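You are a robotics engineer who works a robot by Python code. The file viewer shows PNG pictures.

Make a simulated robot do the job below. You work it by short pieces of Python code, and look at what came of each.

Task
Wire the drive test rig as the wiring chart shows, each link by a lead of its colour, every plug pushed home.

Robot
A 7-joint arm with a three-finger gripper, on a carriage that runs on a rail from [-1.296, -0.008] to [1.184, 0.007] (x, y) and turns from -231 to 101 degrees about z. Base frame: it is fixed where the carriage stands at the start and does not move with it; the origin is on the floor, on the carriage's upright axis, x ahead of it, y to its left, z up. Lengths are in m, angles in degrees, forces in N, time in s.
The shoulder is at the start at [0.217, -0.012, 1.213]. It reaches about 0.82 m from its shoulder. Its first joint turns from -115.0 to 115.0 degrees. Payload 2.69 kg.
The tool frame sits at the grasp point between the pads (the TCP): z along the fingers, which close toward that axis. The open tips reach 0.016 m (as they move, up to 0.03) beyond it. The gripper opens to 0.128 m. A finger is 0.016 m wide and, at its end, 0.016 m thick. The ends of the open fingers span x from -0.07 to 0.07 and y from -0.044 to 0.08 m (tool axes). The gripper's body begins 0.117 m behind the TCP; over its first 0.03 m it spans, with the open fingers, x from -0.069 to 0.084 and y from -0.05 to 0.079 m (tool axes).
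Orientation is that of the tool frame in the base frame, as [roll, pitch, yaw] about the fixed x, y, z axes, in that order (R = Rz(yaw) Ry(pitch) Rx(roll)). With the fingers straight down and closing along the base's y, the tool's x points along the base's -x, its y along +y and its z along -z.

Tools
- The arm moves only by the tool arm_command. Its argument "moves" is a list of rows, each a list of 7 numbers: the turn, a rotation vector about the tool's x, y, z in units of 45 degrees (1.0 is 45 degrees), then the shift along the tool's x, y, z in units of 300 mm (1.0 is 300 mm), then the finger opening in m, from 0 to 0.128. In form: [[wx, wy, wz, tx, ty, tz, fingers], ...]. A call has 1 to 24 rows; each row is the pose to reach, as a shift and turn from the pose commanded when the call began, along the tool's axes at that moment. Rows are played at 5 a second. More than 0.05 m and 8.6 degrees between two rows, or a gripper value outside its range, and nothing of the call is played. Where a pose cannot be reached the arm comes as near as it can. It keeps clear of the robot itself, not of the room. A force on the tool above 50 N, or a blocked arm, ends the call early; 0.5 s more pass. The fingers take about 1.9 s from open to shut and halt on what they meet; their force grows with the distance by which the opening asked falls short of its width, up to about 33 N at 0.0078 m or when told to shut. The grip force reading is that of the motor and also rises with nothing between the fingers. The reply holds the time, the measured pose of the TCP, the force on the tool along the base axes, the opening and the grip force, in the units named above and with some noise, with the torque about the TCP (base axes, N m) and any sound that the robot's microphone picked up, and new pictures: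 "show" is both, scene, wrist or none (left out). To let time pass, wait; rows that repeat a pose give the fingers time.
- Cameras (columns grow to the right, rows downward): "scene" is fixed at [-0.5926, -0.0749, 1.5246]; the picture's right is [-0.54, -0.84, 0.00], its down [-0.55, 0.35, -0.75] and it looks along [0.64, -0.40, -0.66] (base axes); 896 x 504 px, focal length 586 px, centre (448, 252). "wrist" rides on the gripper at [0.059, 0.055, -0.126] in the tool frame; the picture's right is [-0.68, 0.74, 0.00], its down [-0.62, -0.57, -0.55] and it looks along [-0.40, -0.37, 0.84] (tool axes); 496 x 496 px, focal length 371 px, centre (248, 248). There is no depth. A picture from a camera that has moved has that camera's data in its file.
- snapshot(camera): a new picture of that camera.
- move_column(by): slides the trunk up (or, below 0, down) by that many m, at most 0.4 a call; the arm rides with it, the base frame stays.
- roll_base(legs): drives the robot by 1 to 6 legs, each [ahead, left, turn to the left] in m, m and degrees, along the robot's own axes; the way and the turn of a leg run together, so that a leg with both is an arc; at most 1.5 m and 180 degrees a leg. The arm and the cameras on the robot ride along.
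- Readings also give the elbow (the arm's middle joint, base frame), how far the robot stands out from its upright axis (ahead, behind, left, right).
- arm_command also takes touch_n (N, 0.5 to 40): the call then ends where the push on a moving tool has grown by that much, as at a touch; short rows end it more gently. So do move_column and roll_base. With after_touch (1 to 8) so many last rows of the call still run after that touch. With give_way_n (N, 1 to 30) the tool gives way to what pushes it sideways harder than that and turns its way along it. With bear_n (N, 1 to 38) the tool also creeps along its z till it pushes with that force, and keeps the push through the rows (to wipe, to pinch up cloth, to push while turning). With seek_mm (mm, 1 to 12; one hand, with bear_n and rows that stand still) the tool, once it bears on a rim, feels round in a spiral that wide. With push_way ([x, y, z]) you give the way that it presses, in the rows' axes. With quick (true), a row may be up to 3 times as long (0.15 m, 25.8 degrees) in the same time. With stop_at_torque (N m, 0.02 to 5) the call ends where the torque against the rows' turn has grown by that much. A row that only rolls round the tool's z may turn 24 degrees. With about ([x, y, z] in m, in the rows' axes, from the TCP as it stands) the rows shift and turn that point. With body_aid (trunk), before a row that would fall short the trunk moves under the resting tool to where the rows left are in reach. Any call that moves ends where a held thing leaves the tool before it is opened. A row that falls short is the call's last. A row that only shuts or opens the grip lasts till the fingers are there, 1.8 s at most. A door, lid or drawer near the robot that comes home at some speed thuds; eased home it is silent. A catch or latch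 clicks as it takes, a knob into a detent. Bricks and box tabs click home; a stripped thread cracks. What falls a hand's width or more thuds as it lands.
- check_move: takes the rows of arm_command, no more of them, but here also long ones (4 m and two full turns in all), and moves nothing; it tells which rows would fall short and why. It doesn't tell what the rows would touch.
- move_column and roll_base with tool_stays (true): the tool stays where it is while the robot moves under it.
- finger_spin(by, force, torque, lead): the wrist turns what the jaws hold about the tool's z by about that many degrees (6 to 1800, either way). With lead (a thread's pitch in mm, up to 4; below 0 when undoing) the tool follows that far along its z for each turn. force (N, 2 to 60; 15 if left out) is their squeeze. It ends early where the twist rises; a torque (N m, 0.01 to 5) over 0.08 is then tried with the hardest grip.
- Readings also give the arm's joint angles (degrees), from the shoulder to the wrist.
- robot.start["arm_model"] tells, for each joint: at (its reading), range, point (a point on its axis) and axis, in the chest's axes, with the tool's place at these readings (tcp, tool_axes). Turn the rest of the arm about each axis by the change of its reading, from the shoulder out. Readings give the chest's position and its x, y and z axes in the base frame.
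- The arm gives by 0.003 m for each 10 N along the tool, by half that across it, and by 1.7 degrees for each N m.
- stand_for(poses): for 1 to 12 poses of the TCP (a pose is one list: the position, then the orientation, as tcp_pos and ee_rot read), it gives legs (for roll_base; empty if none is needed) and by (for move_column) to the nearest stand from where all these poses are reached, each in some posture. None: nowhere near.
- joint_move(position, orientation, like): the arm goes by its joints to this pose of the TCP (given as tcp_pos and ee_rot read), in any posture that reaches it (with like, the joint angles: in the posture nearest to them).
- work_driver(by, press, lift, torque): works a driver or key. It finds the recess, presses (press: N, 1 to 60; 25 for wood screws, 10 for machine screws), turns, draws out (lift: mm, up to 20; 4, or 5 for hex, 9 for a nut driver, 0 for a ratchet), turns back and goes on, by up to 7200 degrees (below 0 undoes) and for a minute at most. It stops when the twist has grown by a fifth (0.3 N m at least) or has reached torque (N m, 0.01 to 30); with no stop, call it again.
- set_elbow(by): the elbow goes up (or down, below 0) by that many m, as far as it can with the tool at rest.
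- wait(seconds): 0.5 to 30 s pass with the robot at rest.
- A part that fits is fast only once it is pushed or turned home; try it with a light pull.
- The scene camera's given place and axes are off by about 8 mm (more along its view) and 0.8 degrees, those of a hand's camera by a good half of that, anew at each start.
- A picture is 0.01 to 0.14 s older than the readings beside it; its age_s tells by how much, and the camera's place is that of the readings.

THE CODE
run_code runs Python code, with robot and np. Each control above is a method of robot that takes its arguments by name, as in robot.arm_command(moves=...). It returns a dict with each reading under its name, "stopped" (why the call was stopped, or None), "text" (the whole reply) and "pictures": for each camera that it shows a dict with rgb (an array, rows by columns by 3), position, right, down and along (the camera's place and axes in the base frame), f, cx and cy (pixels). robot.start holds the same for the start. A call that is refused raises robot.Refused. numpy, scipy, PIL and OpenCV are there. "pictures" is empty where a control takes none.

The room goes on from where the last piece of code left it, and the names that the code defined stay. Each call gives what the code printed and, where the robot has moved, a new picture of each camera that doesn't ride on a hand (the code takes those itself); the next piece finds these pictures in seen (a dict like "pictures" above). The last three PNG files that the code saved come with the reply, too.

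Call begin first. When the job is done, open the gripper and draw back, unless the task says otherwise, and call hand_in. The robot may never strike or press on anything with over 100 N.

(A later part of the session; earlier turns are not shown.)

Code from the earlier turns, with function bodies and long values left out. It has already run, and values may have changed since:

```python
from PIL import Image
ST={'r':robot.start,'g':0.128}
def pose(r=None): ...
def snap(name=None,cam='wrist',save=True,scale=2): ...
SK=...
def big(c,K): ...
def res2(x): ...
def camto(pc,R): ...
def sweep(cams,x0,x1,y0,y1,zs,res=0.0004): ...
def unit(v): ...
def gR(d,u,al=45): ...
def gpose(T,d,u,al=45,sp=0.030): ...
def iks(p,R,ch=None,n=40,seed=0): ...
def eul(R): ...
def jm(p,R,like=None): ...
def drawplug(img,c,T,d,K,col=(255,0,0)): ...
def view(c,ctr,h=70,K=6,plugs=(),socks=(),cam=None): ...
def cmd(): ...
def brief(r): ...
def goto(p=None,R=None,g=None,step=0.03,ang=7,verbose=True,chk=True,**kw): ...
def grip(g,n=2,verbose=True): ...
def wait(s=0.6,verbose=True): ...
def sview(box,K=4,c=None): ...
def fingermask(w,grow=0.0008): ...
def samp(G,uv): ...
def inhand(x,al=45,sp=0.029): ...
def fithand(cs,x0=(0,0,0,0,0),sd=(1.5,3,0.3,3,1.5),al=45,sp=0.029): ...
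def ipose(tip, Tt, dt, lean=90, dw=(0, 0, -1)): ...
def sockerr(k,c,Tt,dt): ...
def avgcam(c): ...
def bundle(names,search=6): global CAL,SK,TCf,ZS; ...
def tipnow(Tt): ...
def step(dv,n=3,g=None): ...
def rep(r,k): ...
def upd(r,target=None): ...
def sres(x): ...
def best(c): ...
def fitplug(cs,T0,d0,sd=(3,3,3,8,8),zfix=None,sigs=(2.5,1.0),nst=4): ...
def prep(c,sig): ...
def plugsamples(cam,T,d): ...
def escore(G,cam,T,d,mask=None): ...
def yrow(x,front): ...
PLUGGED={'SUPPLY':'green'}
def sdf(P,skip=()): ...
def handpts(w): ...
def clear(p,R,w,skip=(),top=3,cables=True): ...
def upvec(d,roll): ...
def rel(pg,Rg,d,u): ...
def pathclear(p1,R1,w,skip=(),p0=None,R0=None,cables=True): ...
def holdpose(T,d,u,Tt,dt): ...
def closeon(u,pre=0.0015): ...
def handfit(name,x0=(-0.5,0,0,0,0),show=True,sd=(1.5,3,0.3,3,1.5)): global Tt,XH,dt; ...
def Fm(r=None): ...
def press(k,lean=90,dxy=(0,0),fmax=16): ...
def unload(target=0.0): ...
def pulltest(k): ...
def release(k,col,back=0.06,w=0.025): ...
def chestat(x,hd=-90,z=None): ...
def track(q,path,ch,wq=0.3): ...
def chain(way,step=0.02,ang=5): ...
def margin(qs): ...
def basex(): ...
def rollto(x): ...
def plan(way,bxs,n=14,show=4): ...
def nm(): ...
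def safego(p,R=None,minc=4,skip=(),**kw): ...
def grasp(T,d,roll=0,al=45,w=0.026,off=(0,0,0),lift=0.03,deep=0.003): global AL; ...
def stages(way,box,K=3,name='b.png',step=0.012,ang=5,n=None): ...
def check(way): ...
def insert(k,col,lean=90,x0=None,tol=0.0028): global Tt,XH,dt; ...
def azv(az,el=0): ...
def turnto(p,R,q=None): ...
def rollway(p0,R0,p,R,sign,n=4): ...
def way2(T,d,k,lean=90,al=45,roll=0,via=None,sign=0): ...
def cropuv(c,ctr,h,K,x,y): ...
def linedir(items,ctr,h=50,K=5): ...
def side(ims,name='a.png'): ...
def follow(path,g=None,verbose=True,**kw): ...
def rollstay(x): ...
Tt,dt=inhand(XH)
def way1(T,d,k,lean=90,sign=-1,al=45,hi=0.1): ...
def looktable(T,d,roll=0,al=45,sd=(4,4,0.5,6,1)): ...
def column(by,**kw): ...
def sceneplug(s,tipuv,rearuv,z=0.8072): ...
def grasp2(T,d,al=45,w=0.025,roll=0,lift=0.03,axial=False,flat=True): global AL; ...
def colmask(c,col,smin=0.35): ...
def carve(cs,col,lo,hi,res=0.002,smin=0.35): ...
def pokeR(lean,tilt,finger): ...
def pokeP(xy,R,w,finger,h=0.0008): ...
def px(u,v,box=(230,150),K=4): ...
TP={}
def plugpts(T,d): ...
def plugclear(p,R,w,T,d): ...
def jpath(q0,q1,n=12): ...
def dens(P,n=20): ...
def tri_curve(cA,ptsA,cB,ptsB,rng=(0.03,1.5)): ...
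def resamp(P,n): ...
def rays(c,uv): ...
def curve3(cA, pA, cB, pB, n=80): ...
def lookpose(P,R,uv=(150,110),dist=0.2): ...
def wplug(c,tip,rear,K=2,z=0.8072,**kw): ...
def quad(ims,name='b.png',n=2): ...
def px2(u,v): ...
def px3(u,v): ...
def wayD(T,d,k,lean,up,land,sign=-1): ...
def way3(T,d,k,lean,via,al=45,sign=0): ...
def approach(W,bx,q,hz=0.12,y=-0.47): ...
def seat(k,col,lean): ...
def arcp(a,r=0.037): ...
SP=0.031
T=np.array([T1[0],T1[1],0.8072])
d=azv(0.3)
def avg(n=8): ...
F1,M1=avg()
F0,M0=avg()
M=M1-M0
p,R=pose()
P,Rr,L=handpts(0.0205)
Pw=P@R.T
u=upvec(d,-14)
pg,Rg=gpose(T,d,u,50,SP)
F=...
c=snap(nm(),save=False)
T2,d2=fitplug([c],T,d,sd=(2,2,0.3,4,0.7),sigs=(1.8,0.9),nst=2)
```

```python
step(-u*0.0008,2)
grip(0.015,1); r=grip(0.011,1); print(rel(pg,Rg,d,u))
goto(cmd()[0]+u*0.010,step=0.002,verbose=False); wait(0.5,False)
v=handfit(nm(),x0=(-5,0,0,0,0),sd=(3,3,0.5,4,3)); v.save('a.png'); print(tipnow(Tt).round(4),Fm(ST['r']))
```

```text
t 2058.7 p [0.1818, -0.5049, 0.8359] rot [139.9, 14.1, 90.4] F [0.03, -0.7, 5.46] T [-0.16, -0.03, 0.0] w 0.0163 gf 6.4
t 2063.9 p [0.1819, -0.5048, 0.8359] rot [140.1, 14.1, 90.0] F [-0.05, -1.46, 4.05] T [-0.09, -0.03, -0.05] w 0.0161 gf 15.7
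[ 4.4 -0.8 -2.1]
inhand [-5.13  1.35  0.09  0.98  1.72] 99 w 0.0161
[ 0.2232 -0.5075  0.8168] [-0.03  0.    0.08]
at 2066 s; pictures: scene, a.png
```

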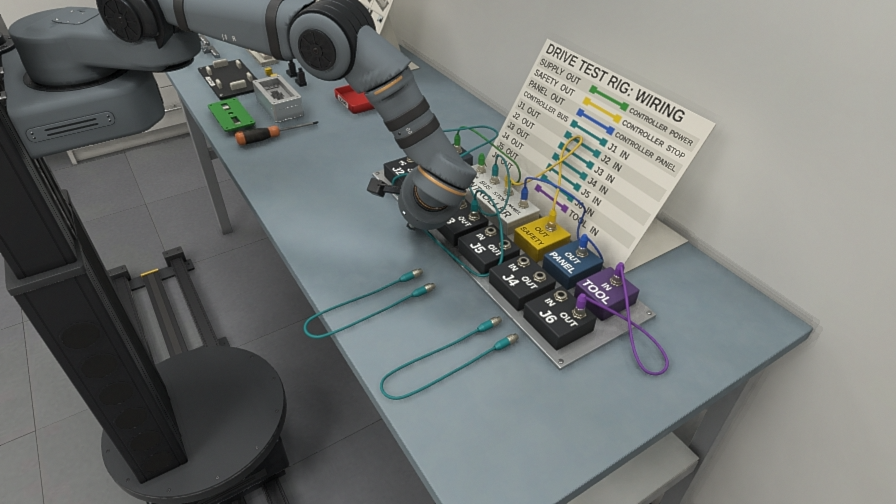

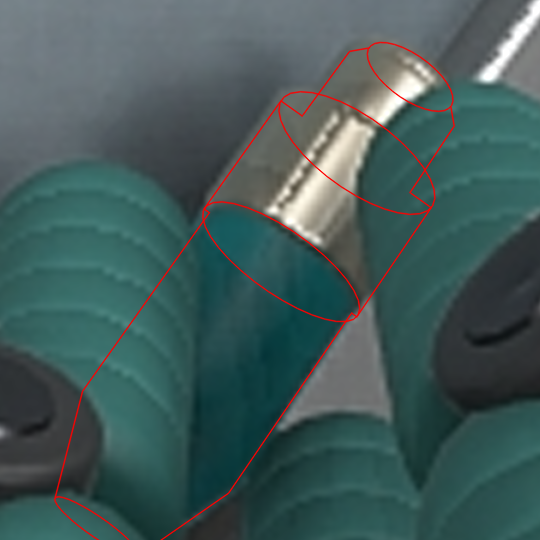

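```python
Tp=np.array([0.213,-0.458,0.8072]); dp=azv(15); u=np.array([0,0,1.])
pp,Rp=holdpose(Tp,dp,u,Tt,dt)
print(clear(pp,Rp,0.0205,(),3,False),plugclear(pp,Rp,0.0205,*TP['T5b']))
goto(cmd()[0]+[0,0.015,0],step=0.004,verbose=False)
goto(pp+u*0.008,Rp,step=0.005,ang=3,verbose=False)
r=goto(pp-u*0.002,Rp,step=0.0015,touch_n=2,verbose=False); print((tipnow(Tt)-Tp).round(4))
grip(0.0205,1,False)
pg,Rg=gpose(Tp,dp,u,50,SP)
goto(pg-u*0.003,Rg,step=0.0015,ang=1.5,touch_n=3,verbose=False); print(rel(pg,Rg,dp,u))
c=snap(nm(),save=False); T2,d2=fitplug([c],Tp,dp,sd=(2,2,0.3,5,0.7),sigs=(1.8,0.9),nst=2)
view(c,T2-0.02*d2,h=65,K=6,plugs=[(T2,d2)]).save('a.png')
```

```text
[(5.1, 'table', 'Ctip'), (27.0, 'plate', 'Ckn'), (29.4, 'J3', 'Ckn')] (np.float64(58.8), 'Bkn')
  touch: stopped in row 7: the force on the tool changed by as much a [0.1732, -0.4693, 0.8371]
[-0.     -0.     -0.0001]
  touch: stopped in row 5: the force on the tool changed by as much a [0.1728, -0.4692, 0.8337]
[ 1.9 -1.2 -0.4]
fit [ 0.2136 -0.4555  0.8072] [0.9462 0.3236 0.0003] az 18.9 el 0.0 [ 1.3 -0.9  0.  -3.9  0. ] 104
at 2073 s; pictures: scene, a.png
```

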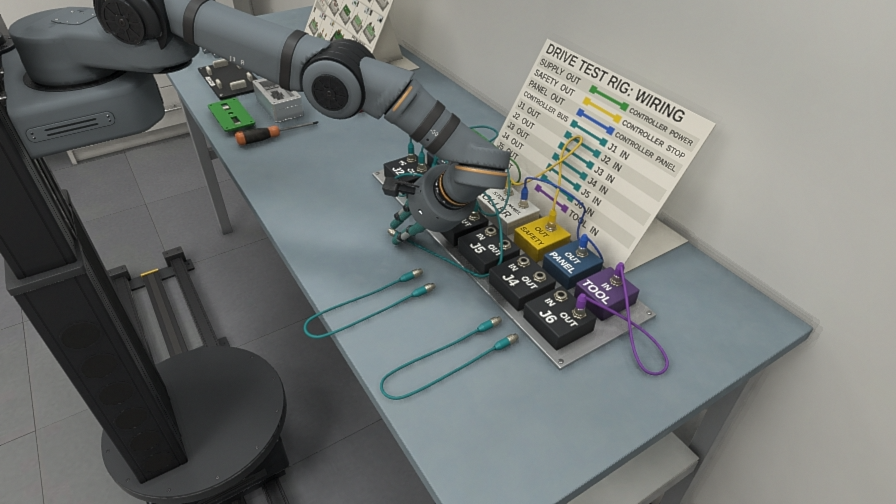

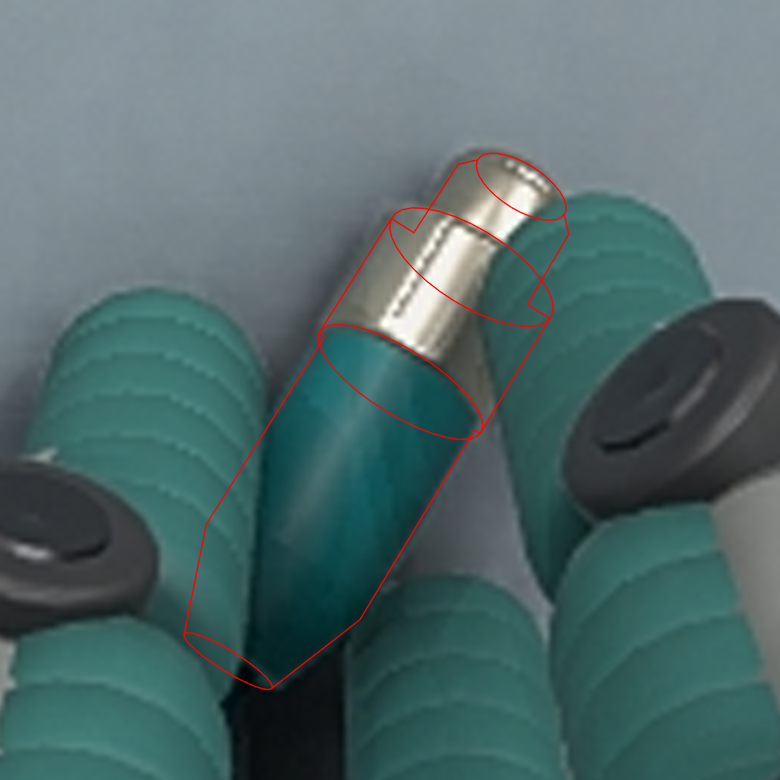

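```python
T=np.array([T2[0],T2[1],0.8072]); d=unit([d2[0],d2[1],0]); pg,Rg=gpose(T,d,u,50,0.030)
step(u*0.0015,2)
goto(pg+u*0.003,Rg,step=0.0015,ang=1.5,verbose=False)
goto(pg-u*0.003,Rg,step=0.0015,touch_n=3,verbose=False); print(rel(pg,Rg,d,u))
r=closeon(u)
goto(cmd()[0]+u*0.03,step=0.008,verbose=False)
v=handfit(nm(),sd=(1.5,3,0.3,2.5,3)); v.save('a.png')
```

```text
touch: stopped in row 3: the force on the tool changed by as much a [0.1778, -0.467, 0.8325]
[0.7 2.  0.7]
t 2082.6 p [0.1776, -0.4669, 0.8314] rot [139.9, 0.2, 108.8] F [-0.29, -0.29, 2.56] T [0.03, 0.0, 0.0] w 0.0168 gf 26.1
inhand [-0.98 -2.18 -0.02 -0.1   0.94] 99 w 0.0168
at 2084 s; pictures: scene, a.png
```

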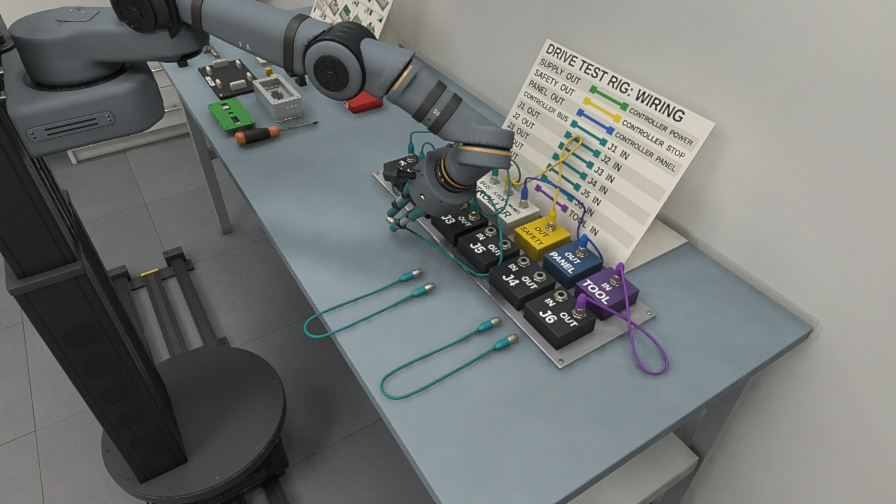

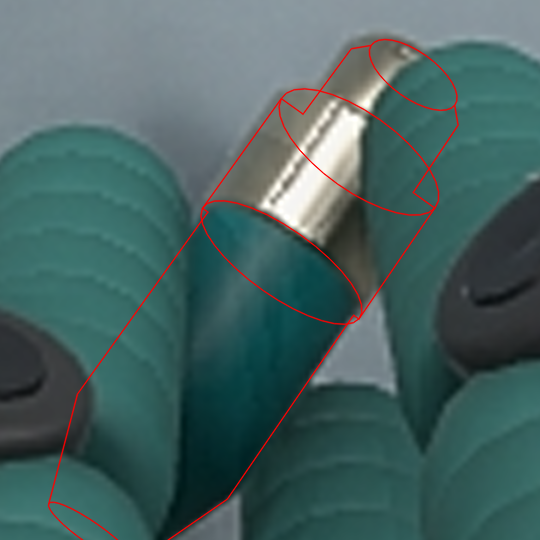

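```python
LN=95; pI,RI=ipose(SK['J4I']+[0,0,0.02],Tt,dt,LN)
print(clear(pI-[0,0,0.028],RI,0.0168,(),2,False))
p0,R0=cmd(); a=np.array([0.16,-0.47,0.99])
stages([(a,R0)]+rollway(a,R0,np.array([0.07,-0.50,1.05]),RI,0,3),(380,70,620,310),3)
print(Fm(ST['r']))
```

```text
[(0.8, 'J4', 'Atip'), (4.8, 'skJ4I', 'Atip')]
[-0.16  0.15 -0.12]
at 2098 s; pictures: scene, b.png
```

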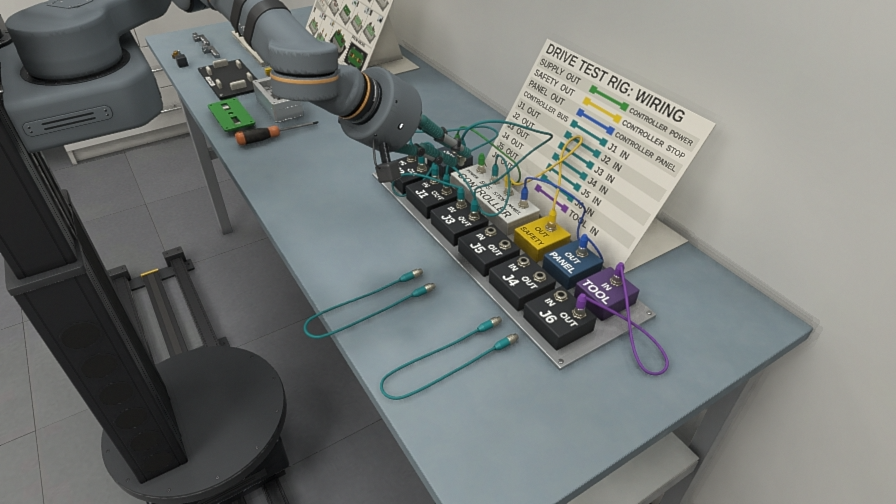

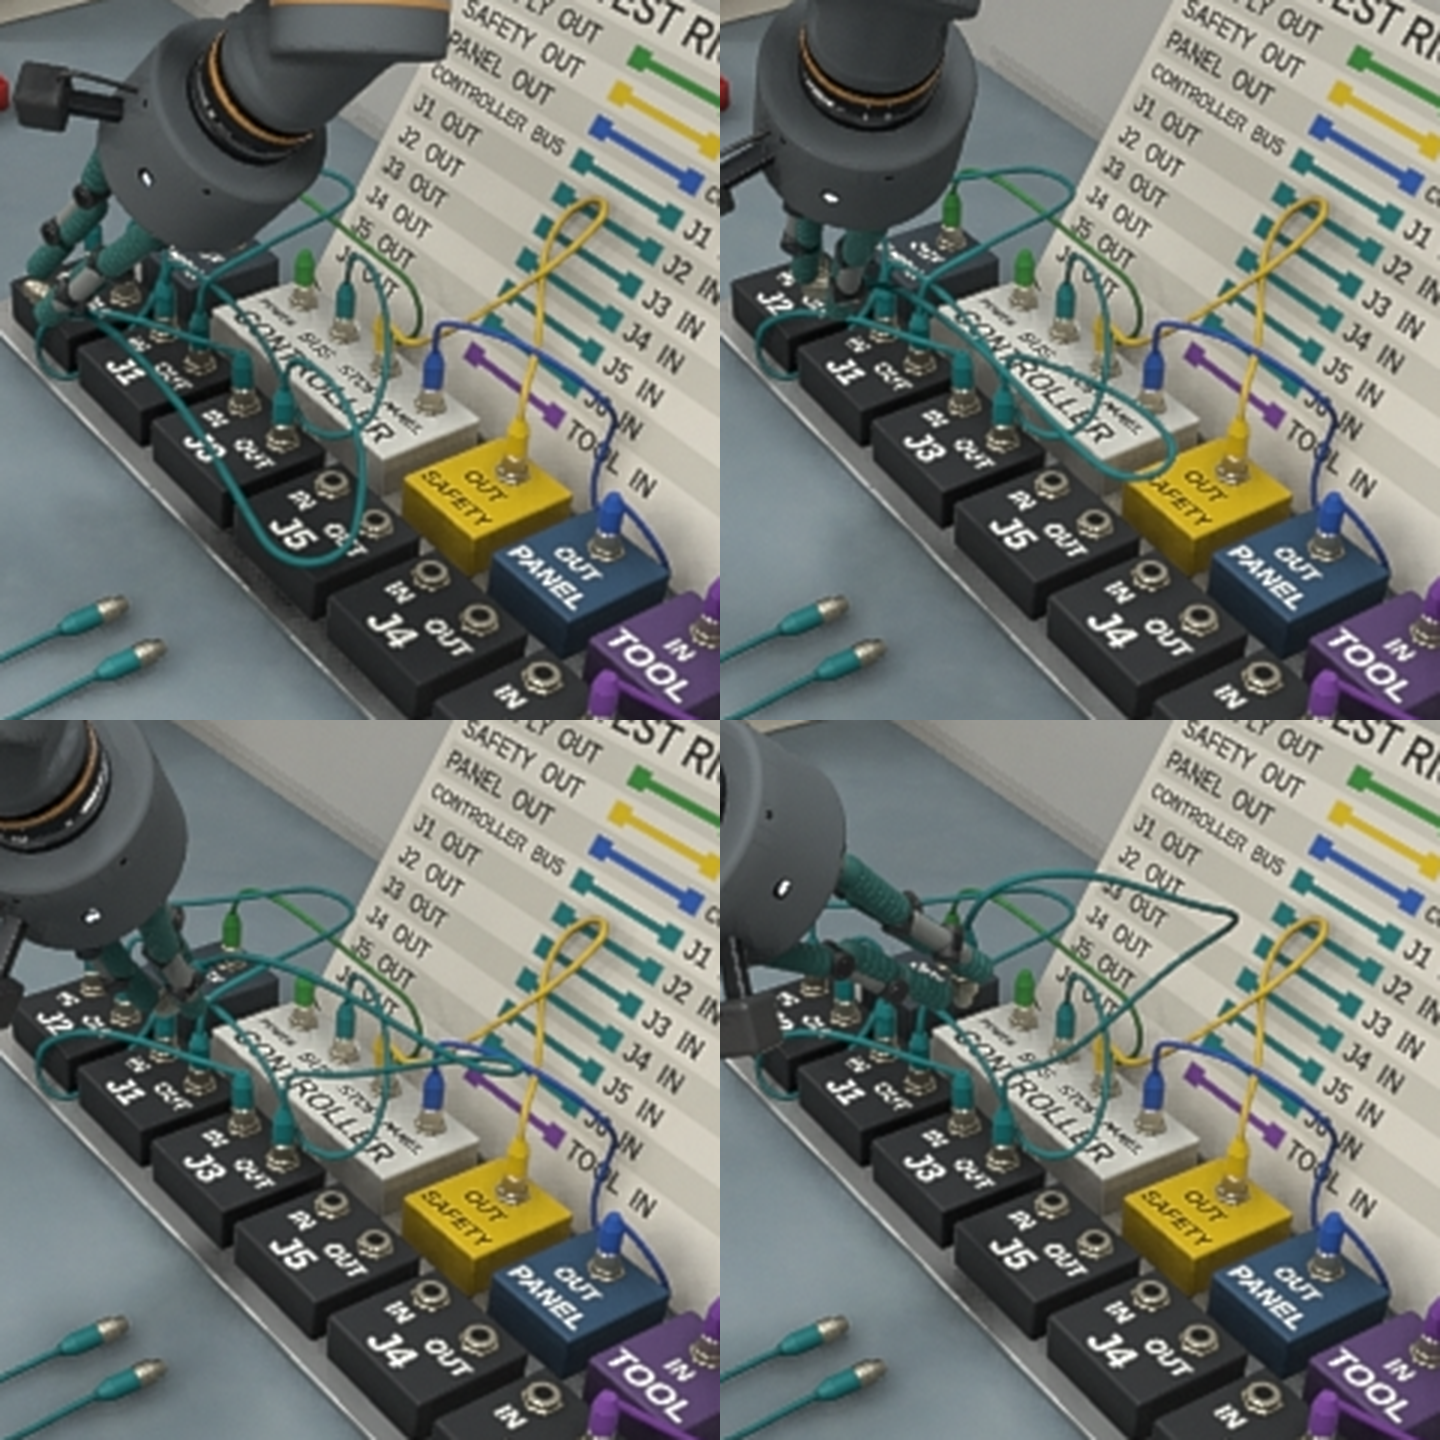

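```python
stages([(pI+[0.01,0.03,0.06],RI),(pI,RI)],(420,100,640,320),3,step=0.01)
print(Fm(ST['r']),ST['r']['joint angles'])
c=snap(nm(),save=False); Image.fromarray(big(c,2)).save('a.png')
```

```text
[ 0.15  0.08 -0.27] [8.3, 64.8, 96.9, 24.4, -101.5, -73.5, 2.8]
at 2107 s; pictures: scene, b.png, a.png
```

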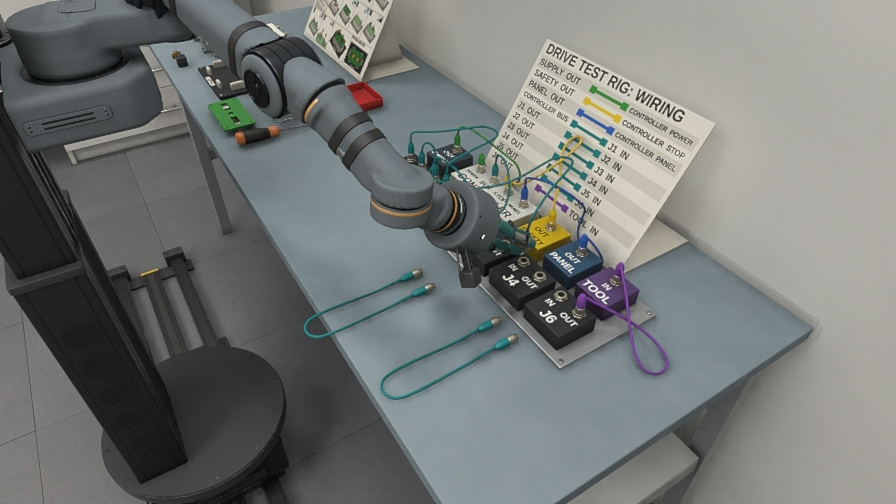

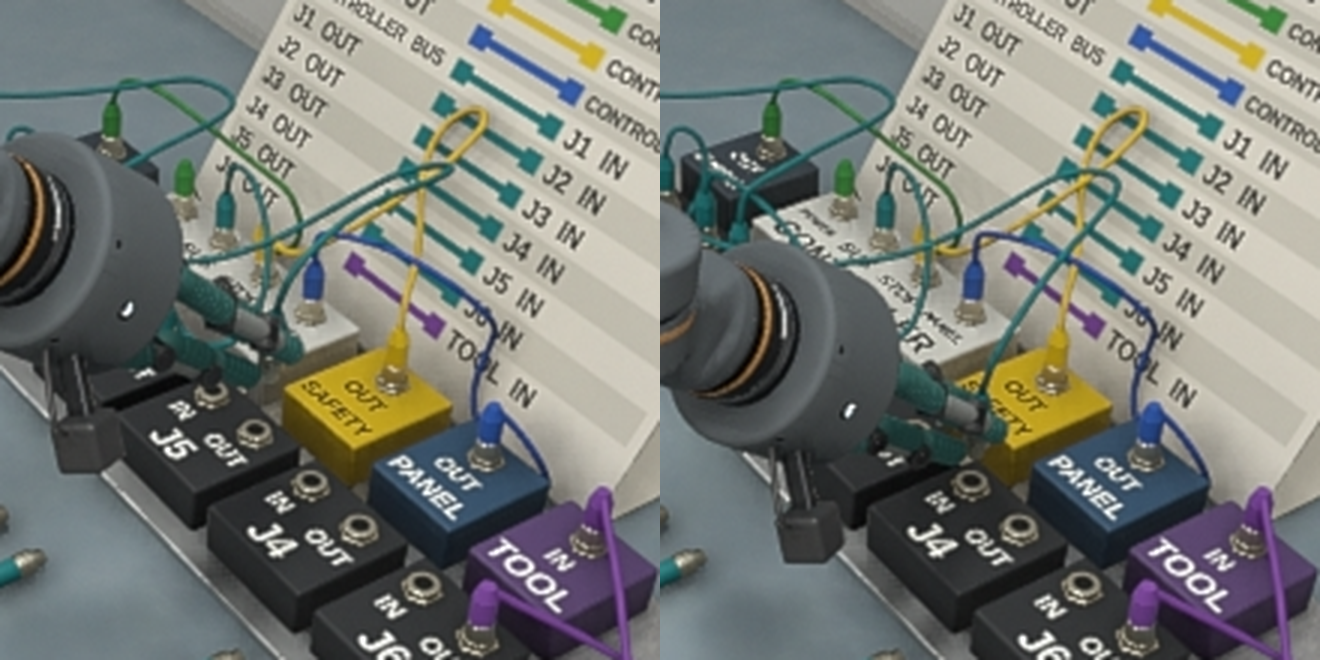

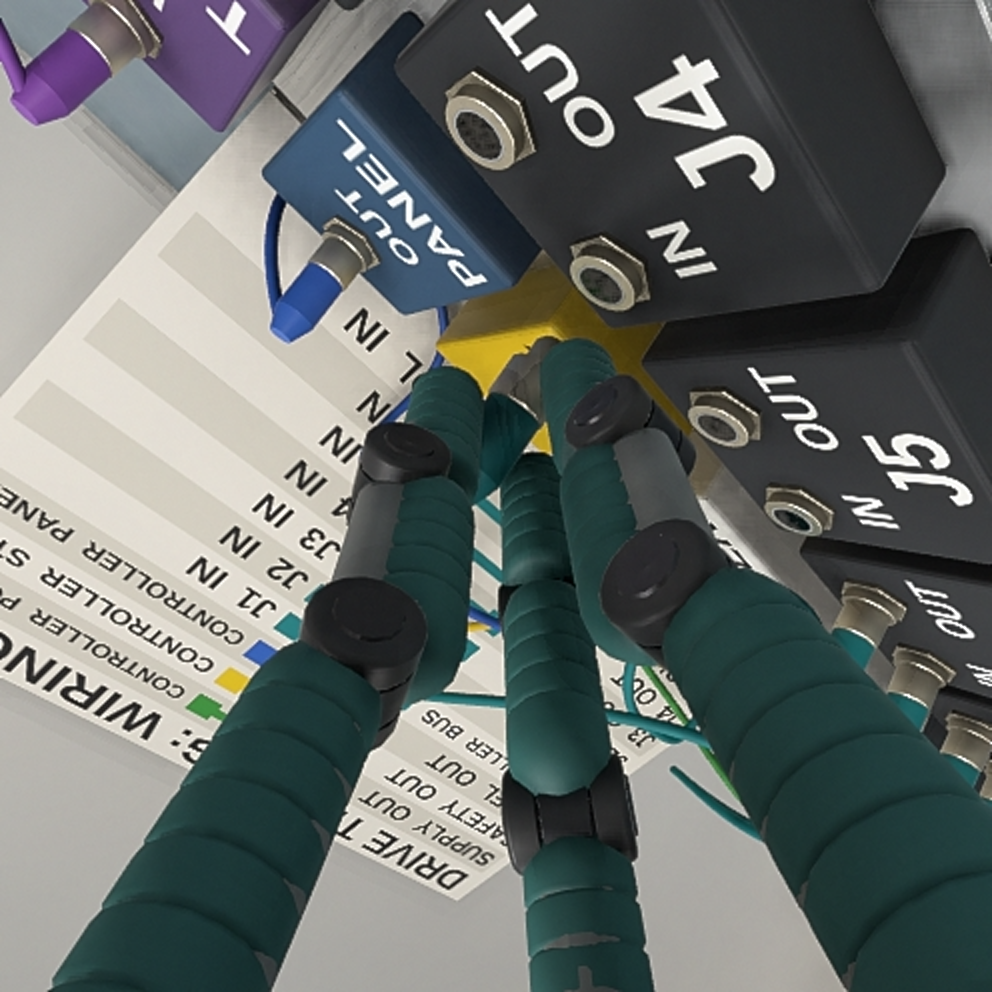

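```python
ok=insert('J4I','teal',lean=LN); print(ok)
if ok: safego(cmd()[0]+[0,0.03,0.03],step=0.01,touch_n=3); safego(cmd()[0]+[0.1,0.0,0.10],step=0.02)
s=snap(nm(),'scene',save=False)
sview((420,100,640,320),4,s).save('b.png')
```

```text
inhand [-1.36 -2.4   0.01  0.07  1.11] 118 w 0.0168
sock (array([ 0.0009, -0.001 ,  0.    ]), array([-0.0004,  0.0006,  0.0208]), array([ 0.0004,  0.0006, -1.    ]))
J4I OK -1.4:-0.1(-0.2,0.2) -1.3:0.6(0.7,-0.0) 0.7:2.1(0.2,-0.5) 0.5:3.9(0.8,-0.0) 0.9:5.7(2.0,1.3) 1.9:6.9(2.1,1.0) 4.2:9.2(2.8,0.7) 4.3:9.6(2.6,0.8) heard: snap 6.3:9.2(1.5,0.8) 8.2:9.3(2.4,0.9) 8.4:12.2(2.2,1.7) 8.6:13.8(2.3,2.1)
pull [-0.4  2.2 -1.8] rise mm 0.0 depth 8.6 [ 1.4  2.6 -0.4]
True
at 2142 s; pictures: scene, a.png, b.png
```

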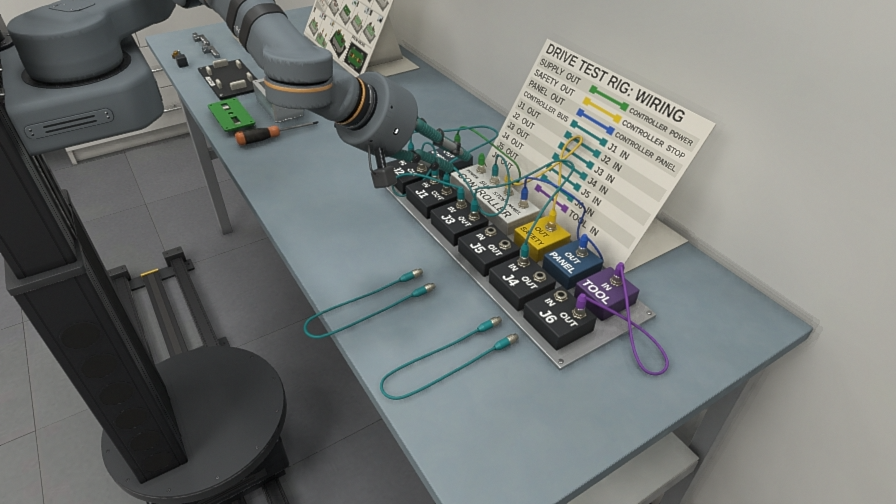

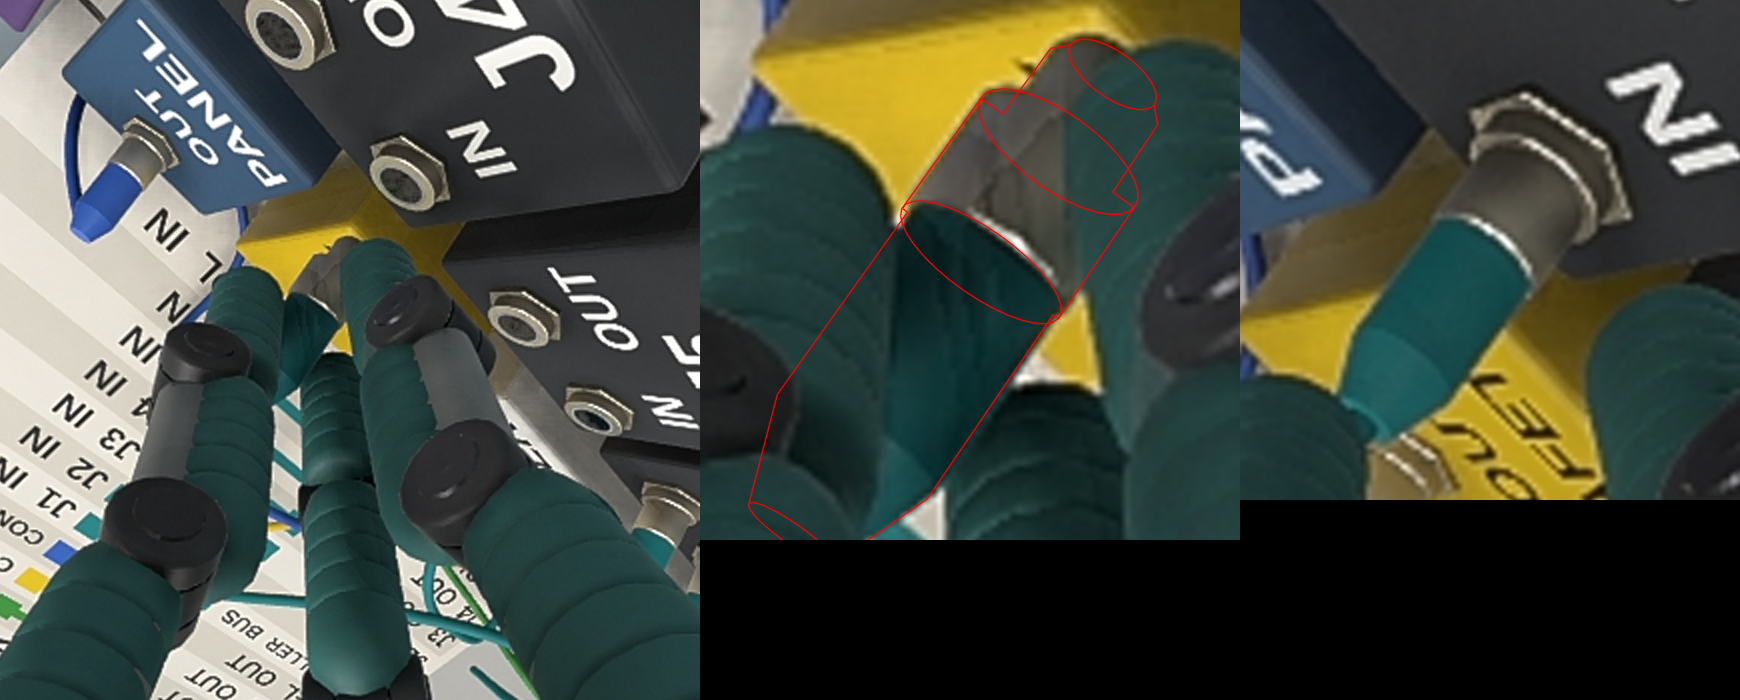

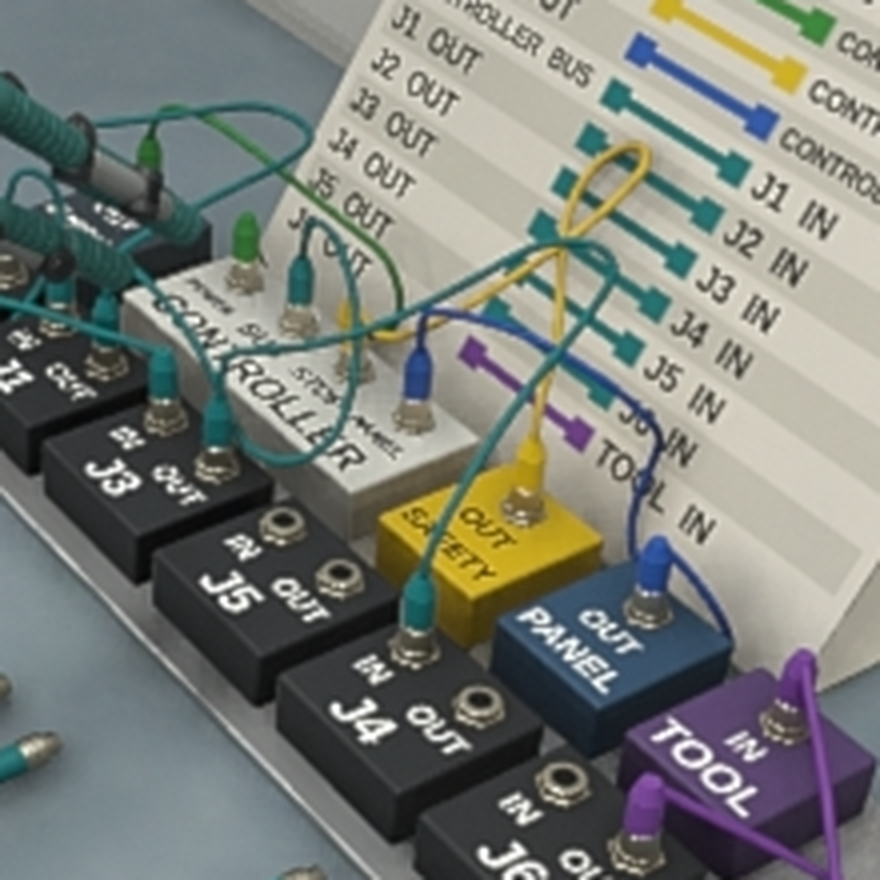

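```python
AL=45;SP=0.029; T_,d_=inhand([-1,0,0,0,0],45,SP)
T,d=fitplug([s],*TP['T5a'],sd=(3,3,0.3,5,0.7),sigs=(1.5,0.8)); T=T+[-0.0025,0,0]
W=wayD(T,d,'J5I',55,(0.22,-0.42),(0.28,-0.37)); bx,q=plan(W,[0.5,0.53,0.56],n=14)
okp=approach(W,bx,q,hz=0.1)
T,d=looktable(T,d,sd=(2.5,2.5,0.3,4,0.7))
```

```text
fit [ 0.0375 -0.451   0.8071] [ 0.0229 -0.9997 -0.0018] az -88.7 el -0.1 [-0.3 -0.1 -0.  -0.6 -0.1] 123
plan 13 0.56 [  44.   40.   58.   87. -100.  -61.  152.] [ 65.  14.  28.  16.  56. 104.  23.] 7
plan 10 0.53 [ 39.  46.  56.  95. -98. -59. 145.] [ 65.  11.  25.  11.  57. 106.  29.] 7
plan 9 0.56 [  42.   44.   59.   86. -101.  -62.  153.] [ 67.  10.  30.  19.  55. 103.  21.] 6
plan 9 0.5 [ 34.  52.  53. 101. -96. -58. 140.] [ 58.   9.  22.   7.  57. 107.  35.] 8
base [0.5589, 0.0043, -90.3] [0.1741, -0.4697, 1.1196] None
joint path (211.2, 'skJ3O', 'Btip') zmin 1.09 ymin -0.49
t 2150.0 p [0.0349, -0.4105, 1.0903] rot [135.0, -0.1, 1.4] F [-0.1, 0.3, -0.6] T [0.04, 0.01, 0.01] w 0.0603 gf 0.1
[48.1, 34.3, 43.5, 89.8, -105.2, -67.5, 167.8]
every row is in reach
fit [ 0.0359 -0.4514  0.8071] [ 0.0065 -1.     -0.0021] az -89.6 el -0.1 [ 0.5 -1.2 -0.   0.9 -0. ] 149
fit [ 0.0362 -0.4517  0.8071] [ 0.0103 -0.9999 -0.0007] az -89.4 el -0.0 [ 0.3 -0.2 -0.  -0.2  0.1] 122
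at 2155 s; pictures: scene, a.png
```

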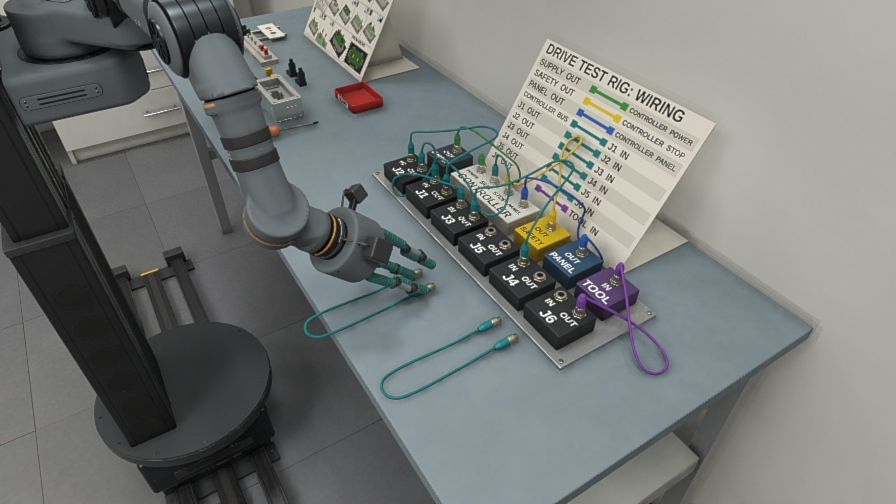

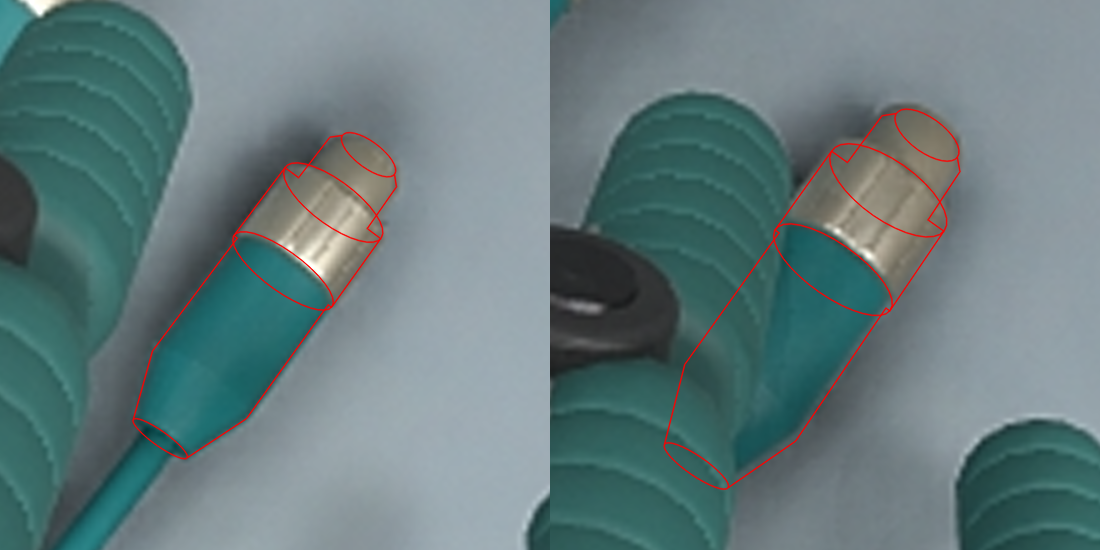

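```python
ok,T,d=grasp2(T,d); print(ok)
if ok:
    LN=52; pI,RI=ipose(SK['J5I']+[0,0,0.02],Tt,dt,LN)
    p0,R0=cmd(); a=np.array([0.17,-0.42,1.05])
    way=[(np.array([0.07,-0.42,0.92]),R0),(np.array([0.12,-0.42,0.99]),R0),(a,R0)]+rollway(a,R0,np.array([0.22,-0.41,1.10]),RI,-1,2)+[(np.array([0.24,-0.41,1.21]),RI)]
    stages(way,(270,40,510,340),2)
    print(Fm(ST['r']),ST['r']['joint angles'])
```

```text
fit [ 0.0362 -0.4528  0.8072] [ 0.0189 -0.9998  0.0006] az -88.9 el 0.0 [ 1.   0.2  0.  -0.5  0. ] 114
cage [4.8 0.4 0. ] moved 1.1 mm 0.5 deg
  touch: stopped in row 5: the force on the tool changed by as much a [0.0359, -0.4108, 0.8324]
t 2167.1 p [0.0353, -0.4122, 0.8323] rot [134.8, 0.5, 0.5] F [0.29, -0.05, 2.66] T [-0.03, -0.04, -0.01] w 0.0163 gf 24.3
rel [ 1.5 -0.3  0.2] [ 1.4  1.1 -0.5]
inhand [-1.17  0.53  0.04  0.86 -1.31] 104 w 0.0163
True
[-0.55 -0.02 -0.67] [-16.5, 95.6, 1.4, 128.1, -103.5, -36.1, 1.8]
at 2191 s; pictures: scene, a.png, b.png
```

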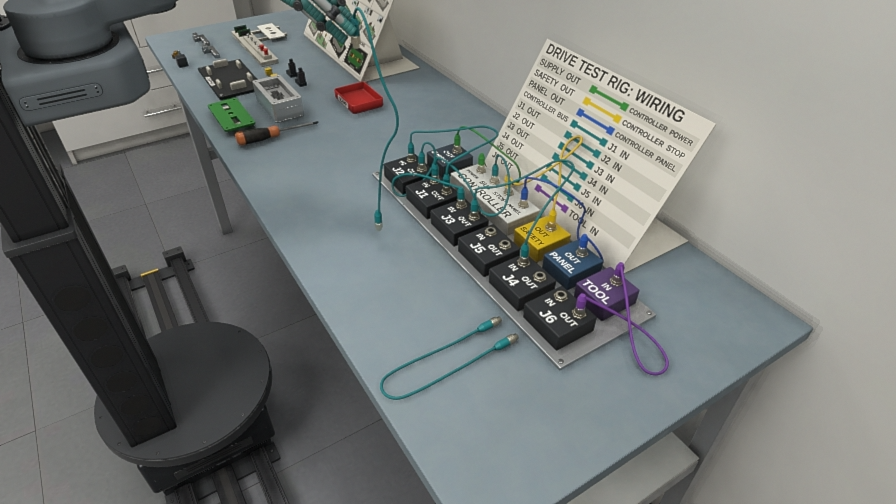

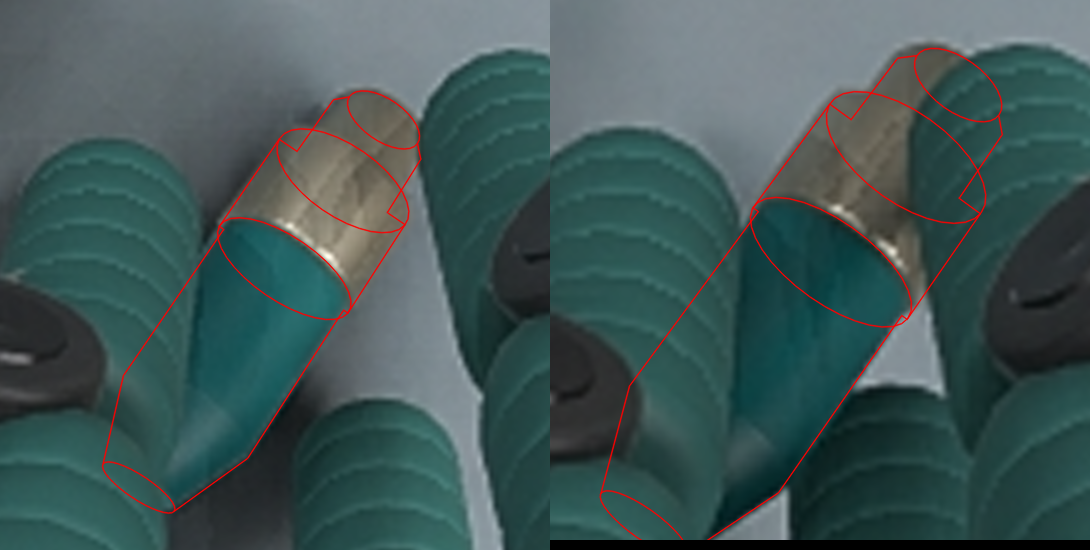

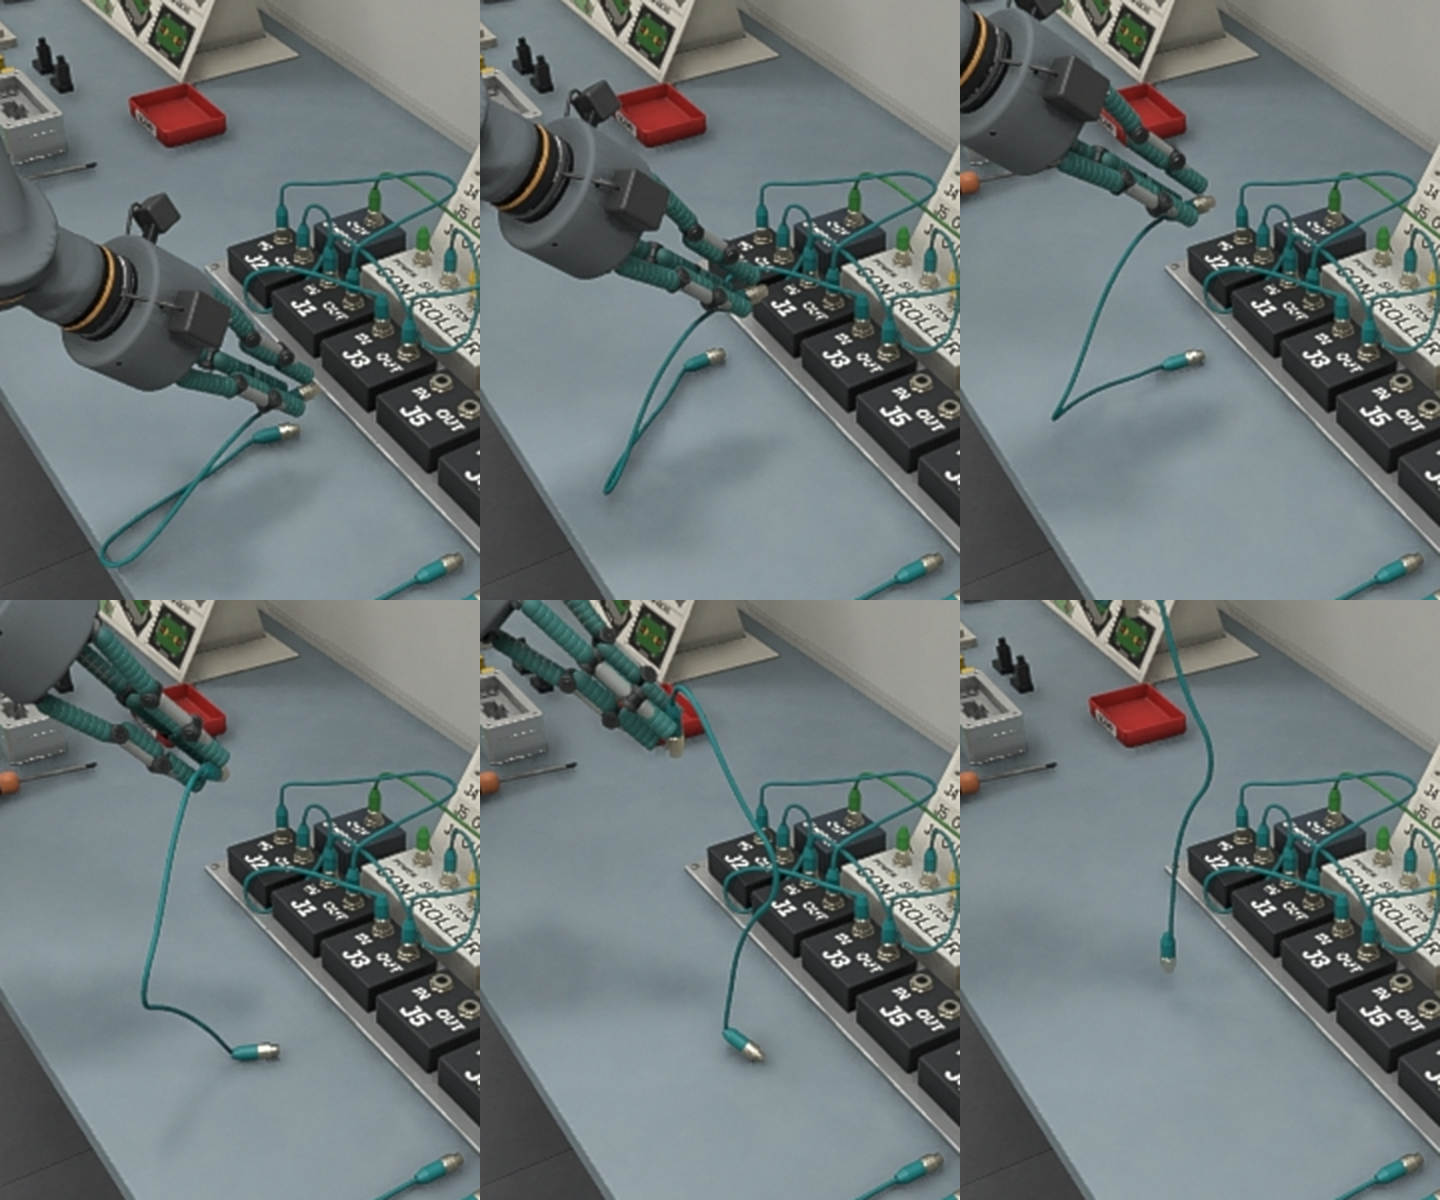

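```python
way=[(np.array(p),RI) for p in [(0.27,-0.355,1.19),(0.27,-0.355,1.163),(0.25,-0.385,1.135),(0.225,-0.415,1.09),(0.19,-0.445,1.02),(0.15,-0.475,0.95)]]
print(check(way+[(pI,RI)]))
stages(way,(300,90,540,330),2,step=0.008)
print(Fm(ST['r']),ST['r']['joint angles'])
```

```text
every row is in reach
[ 0.24 -0.21 -0.42] [-27.0, 98.0, 60.1, 100.6, -40.2, -36.1, -62.1]
at 2210 s; pictures: scene, b.png
```

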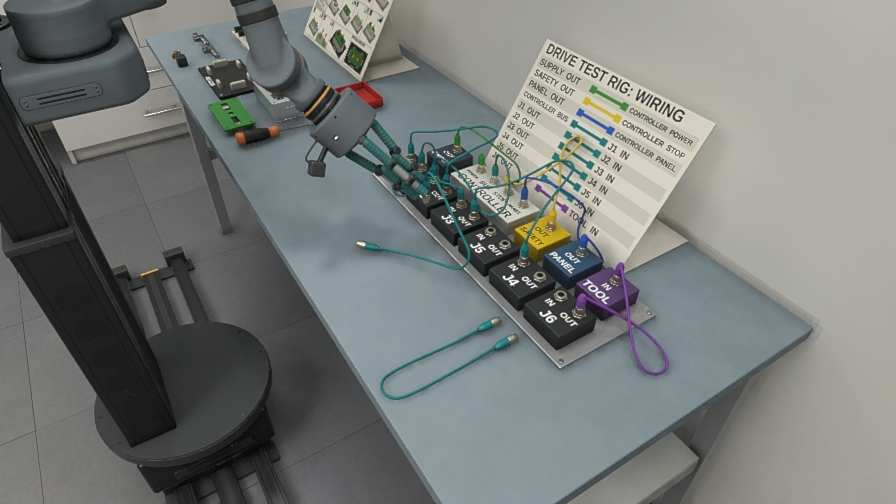

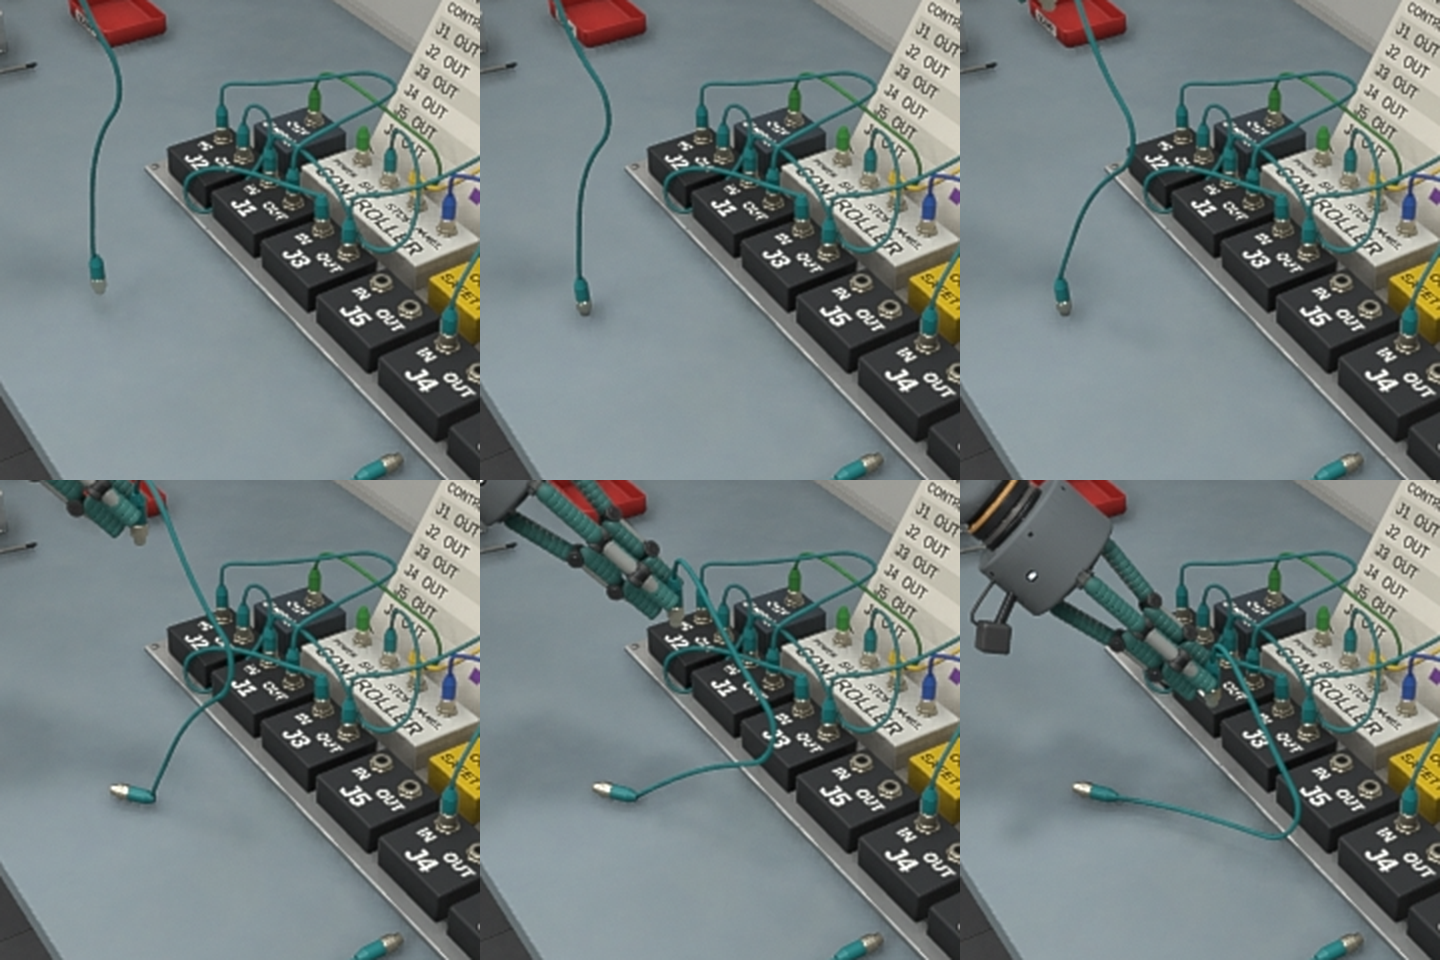

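```python
print(pose())
```

```text
(array([ 0.1508, -0.4757,  0.949 ]), array([[-0.8016,  0.4044, -0.4404],
       [ 0.5975,  0.5697, -0.5644],
       [ 0.0227, -0.7155, -0.6982]]))
at 2210 s; pictures: none, as the robot has not moved
```

```python
s=snap(nm(),'scene',save=False); c=snap(nm(),'wrist',save=False)
Image.fromarray(s['rgb']).resize((1792,1008),Image.LANCZOS).save('a.png')
Image.fromarray(c['rgb']).resize((992,992),Image.LANCZOS).save('b.png')
print(PLUGGED, ST['r']['joint angles'])
```

```text
{'SUPPLY': 'green', 'POWER': 'green', 'SAFETY': 'yellow', 'STOP': 'yellow', 'CPANEL': 'blue', 'PANEL': 'blue', 'TOOL': 'purple', 'J6O': 'purple', 'BUS': 'teal', 'J1I': 'teal', 'J2I': 'teal', 'J1O': 'teal', 'J2O': 'teal', 'J3I': 'teal', 'J3O': 'teal', 'J4I': 'teal'} [-27.0, 98.0, 60.1, 100.6, -40.2, -36.1, -62.1]
at 2213 s; pictures: a.png, b.png
```

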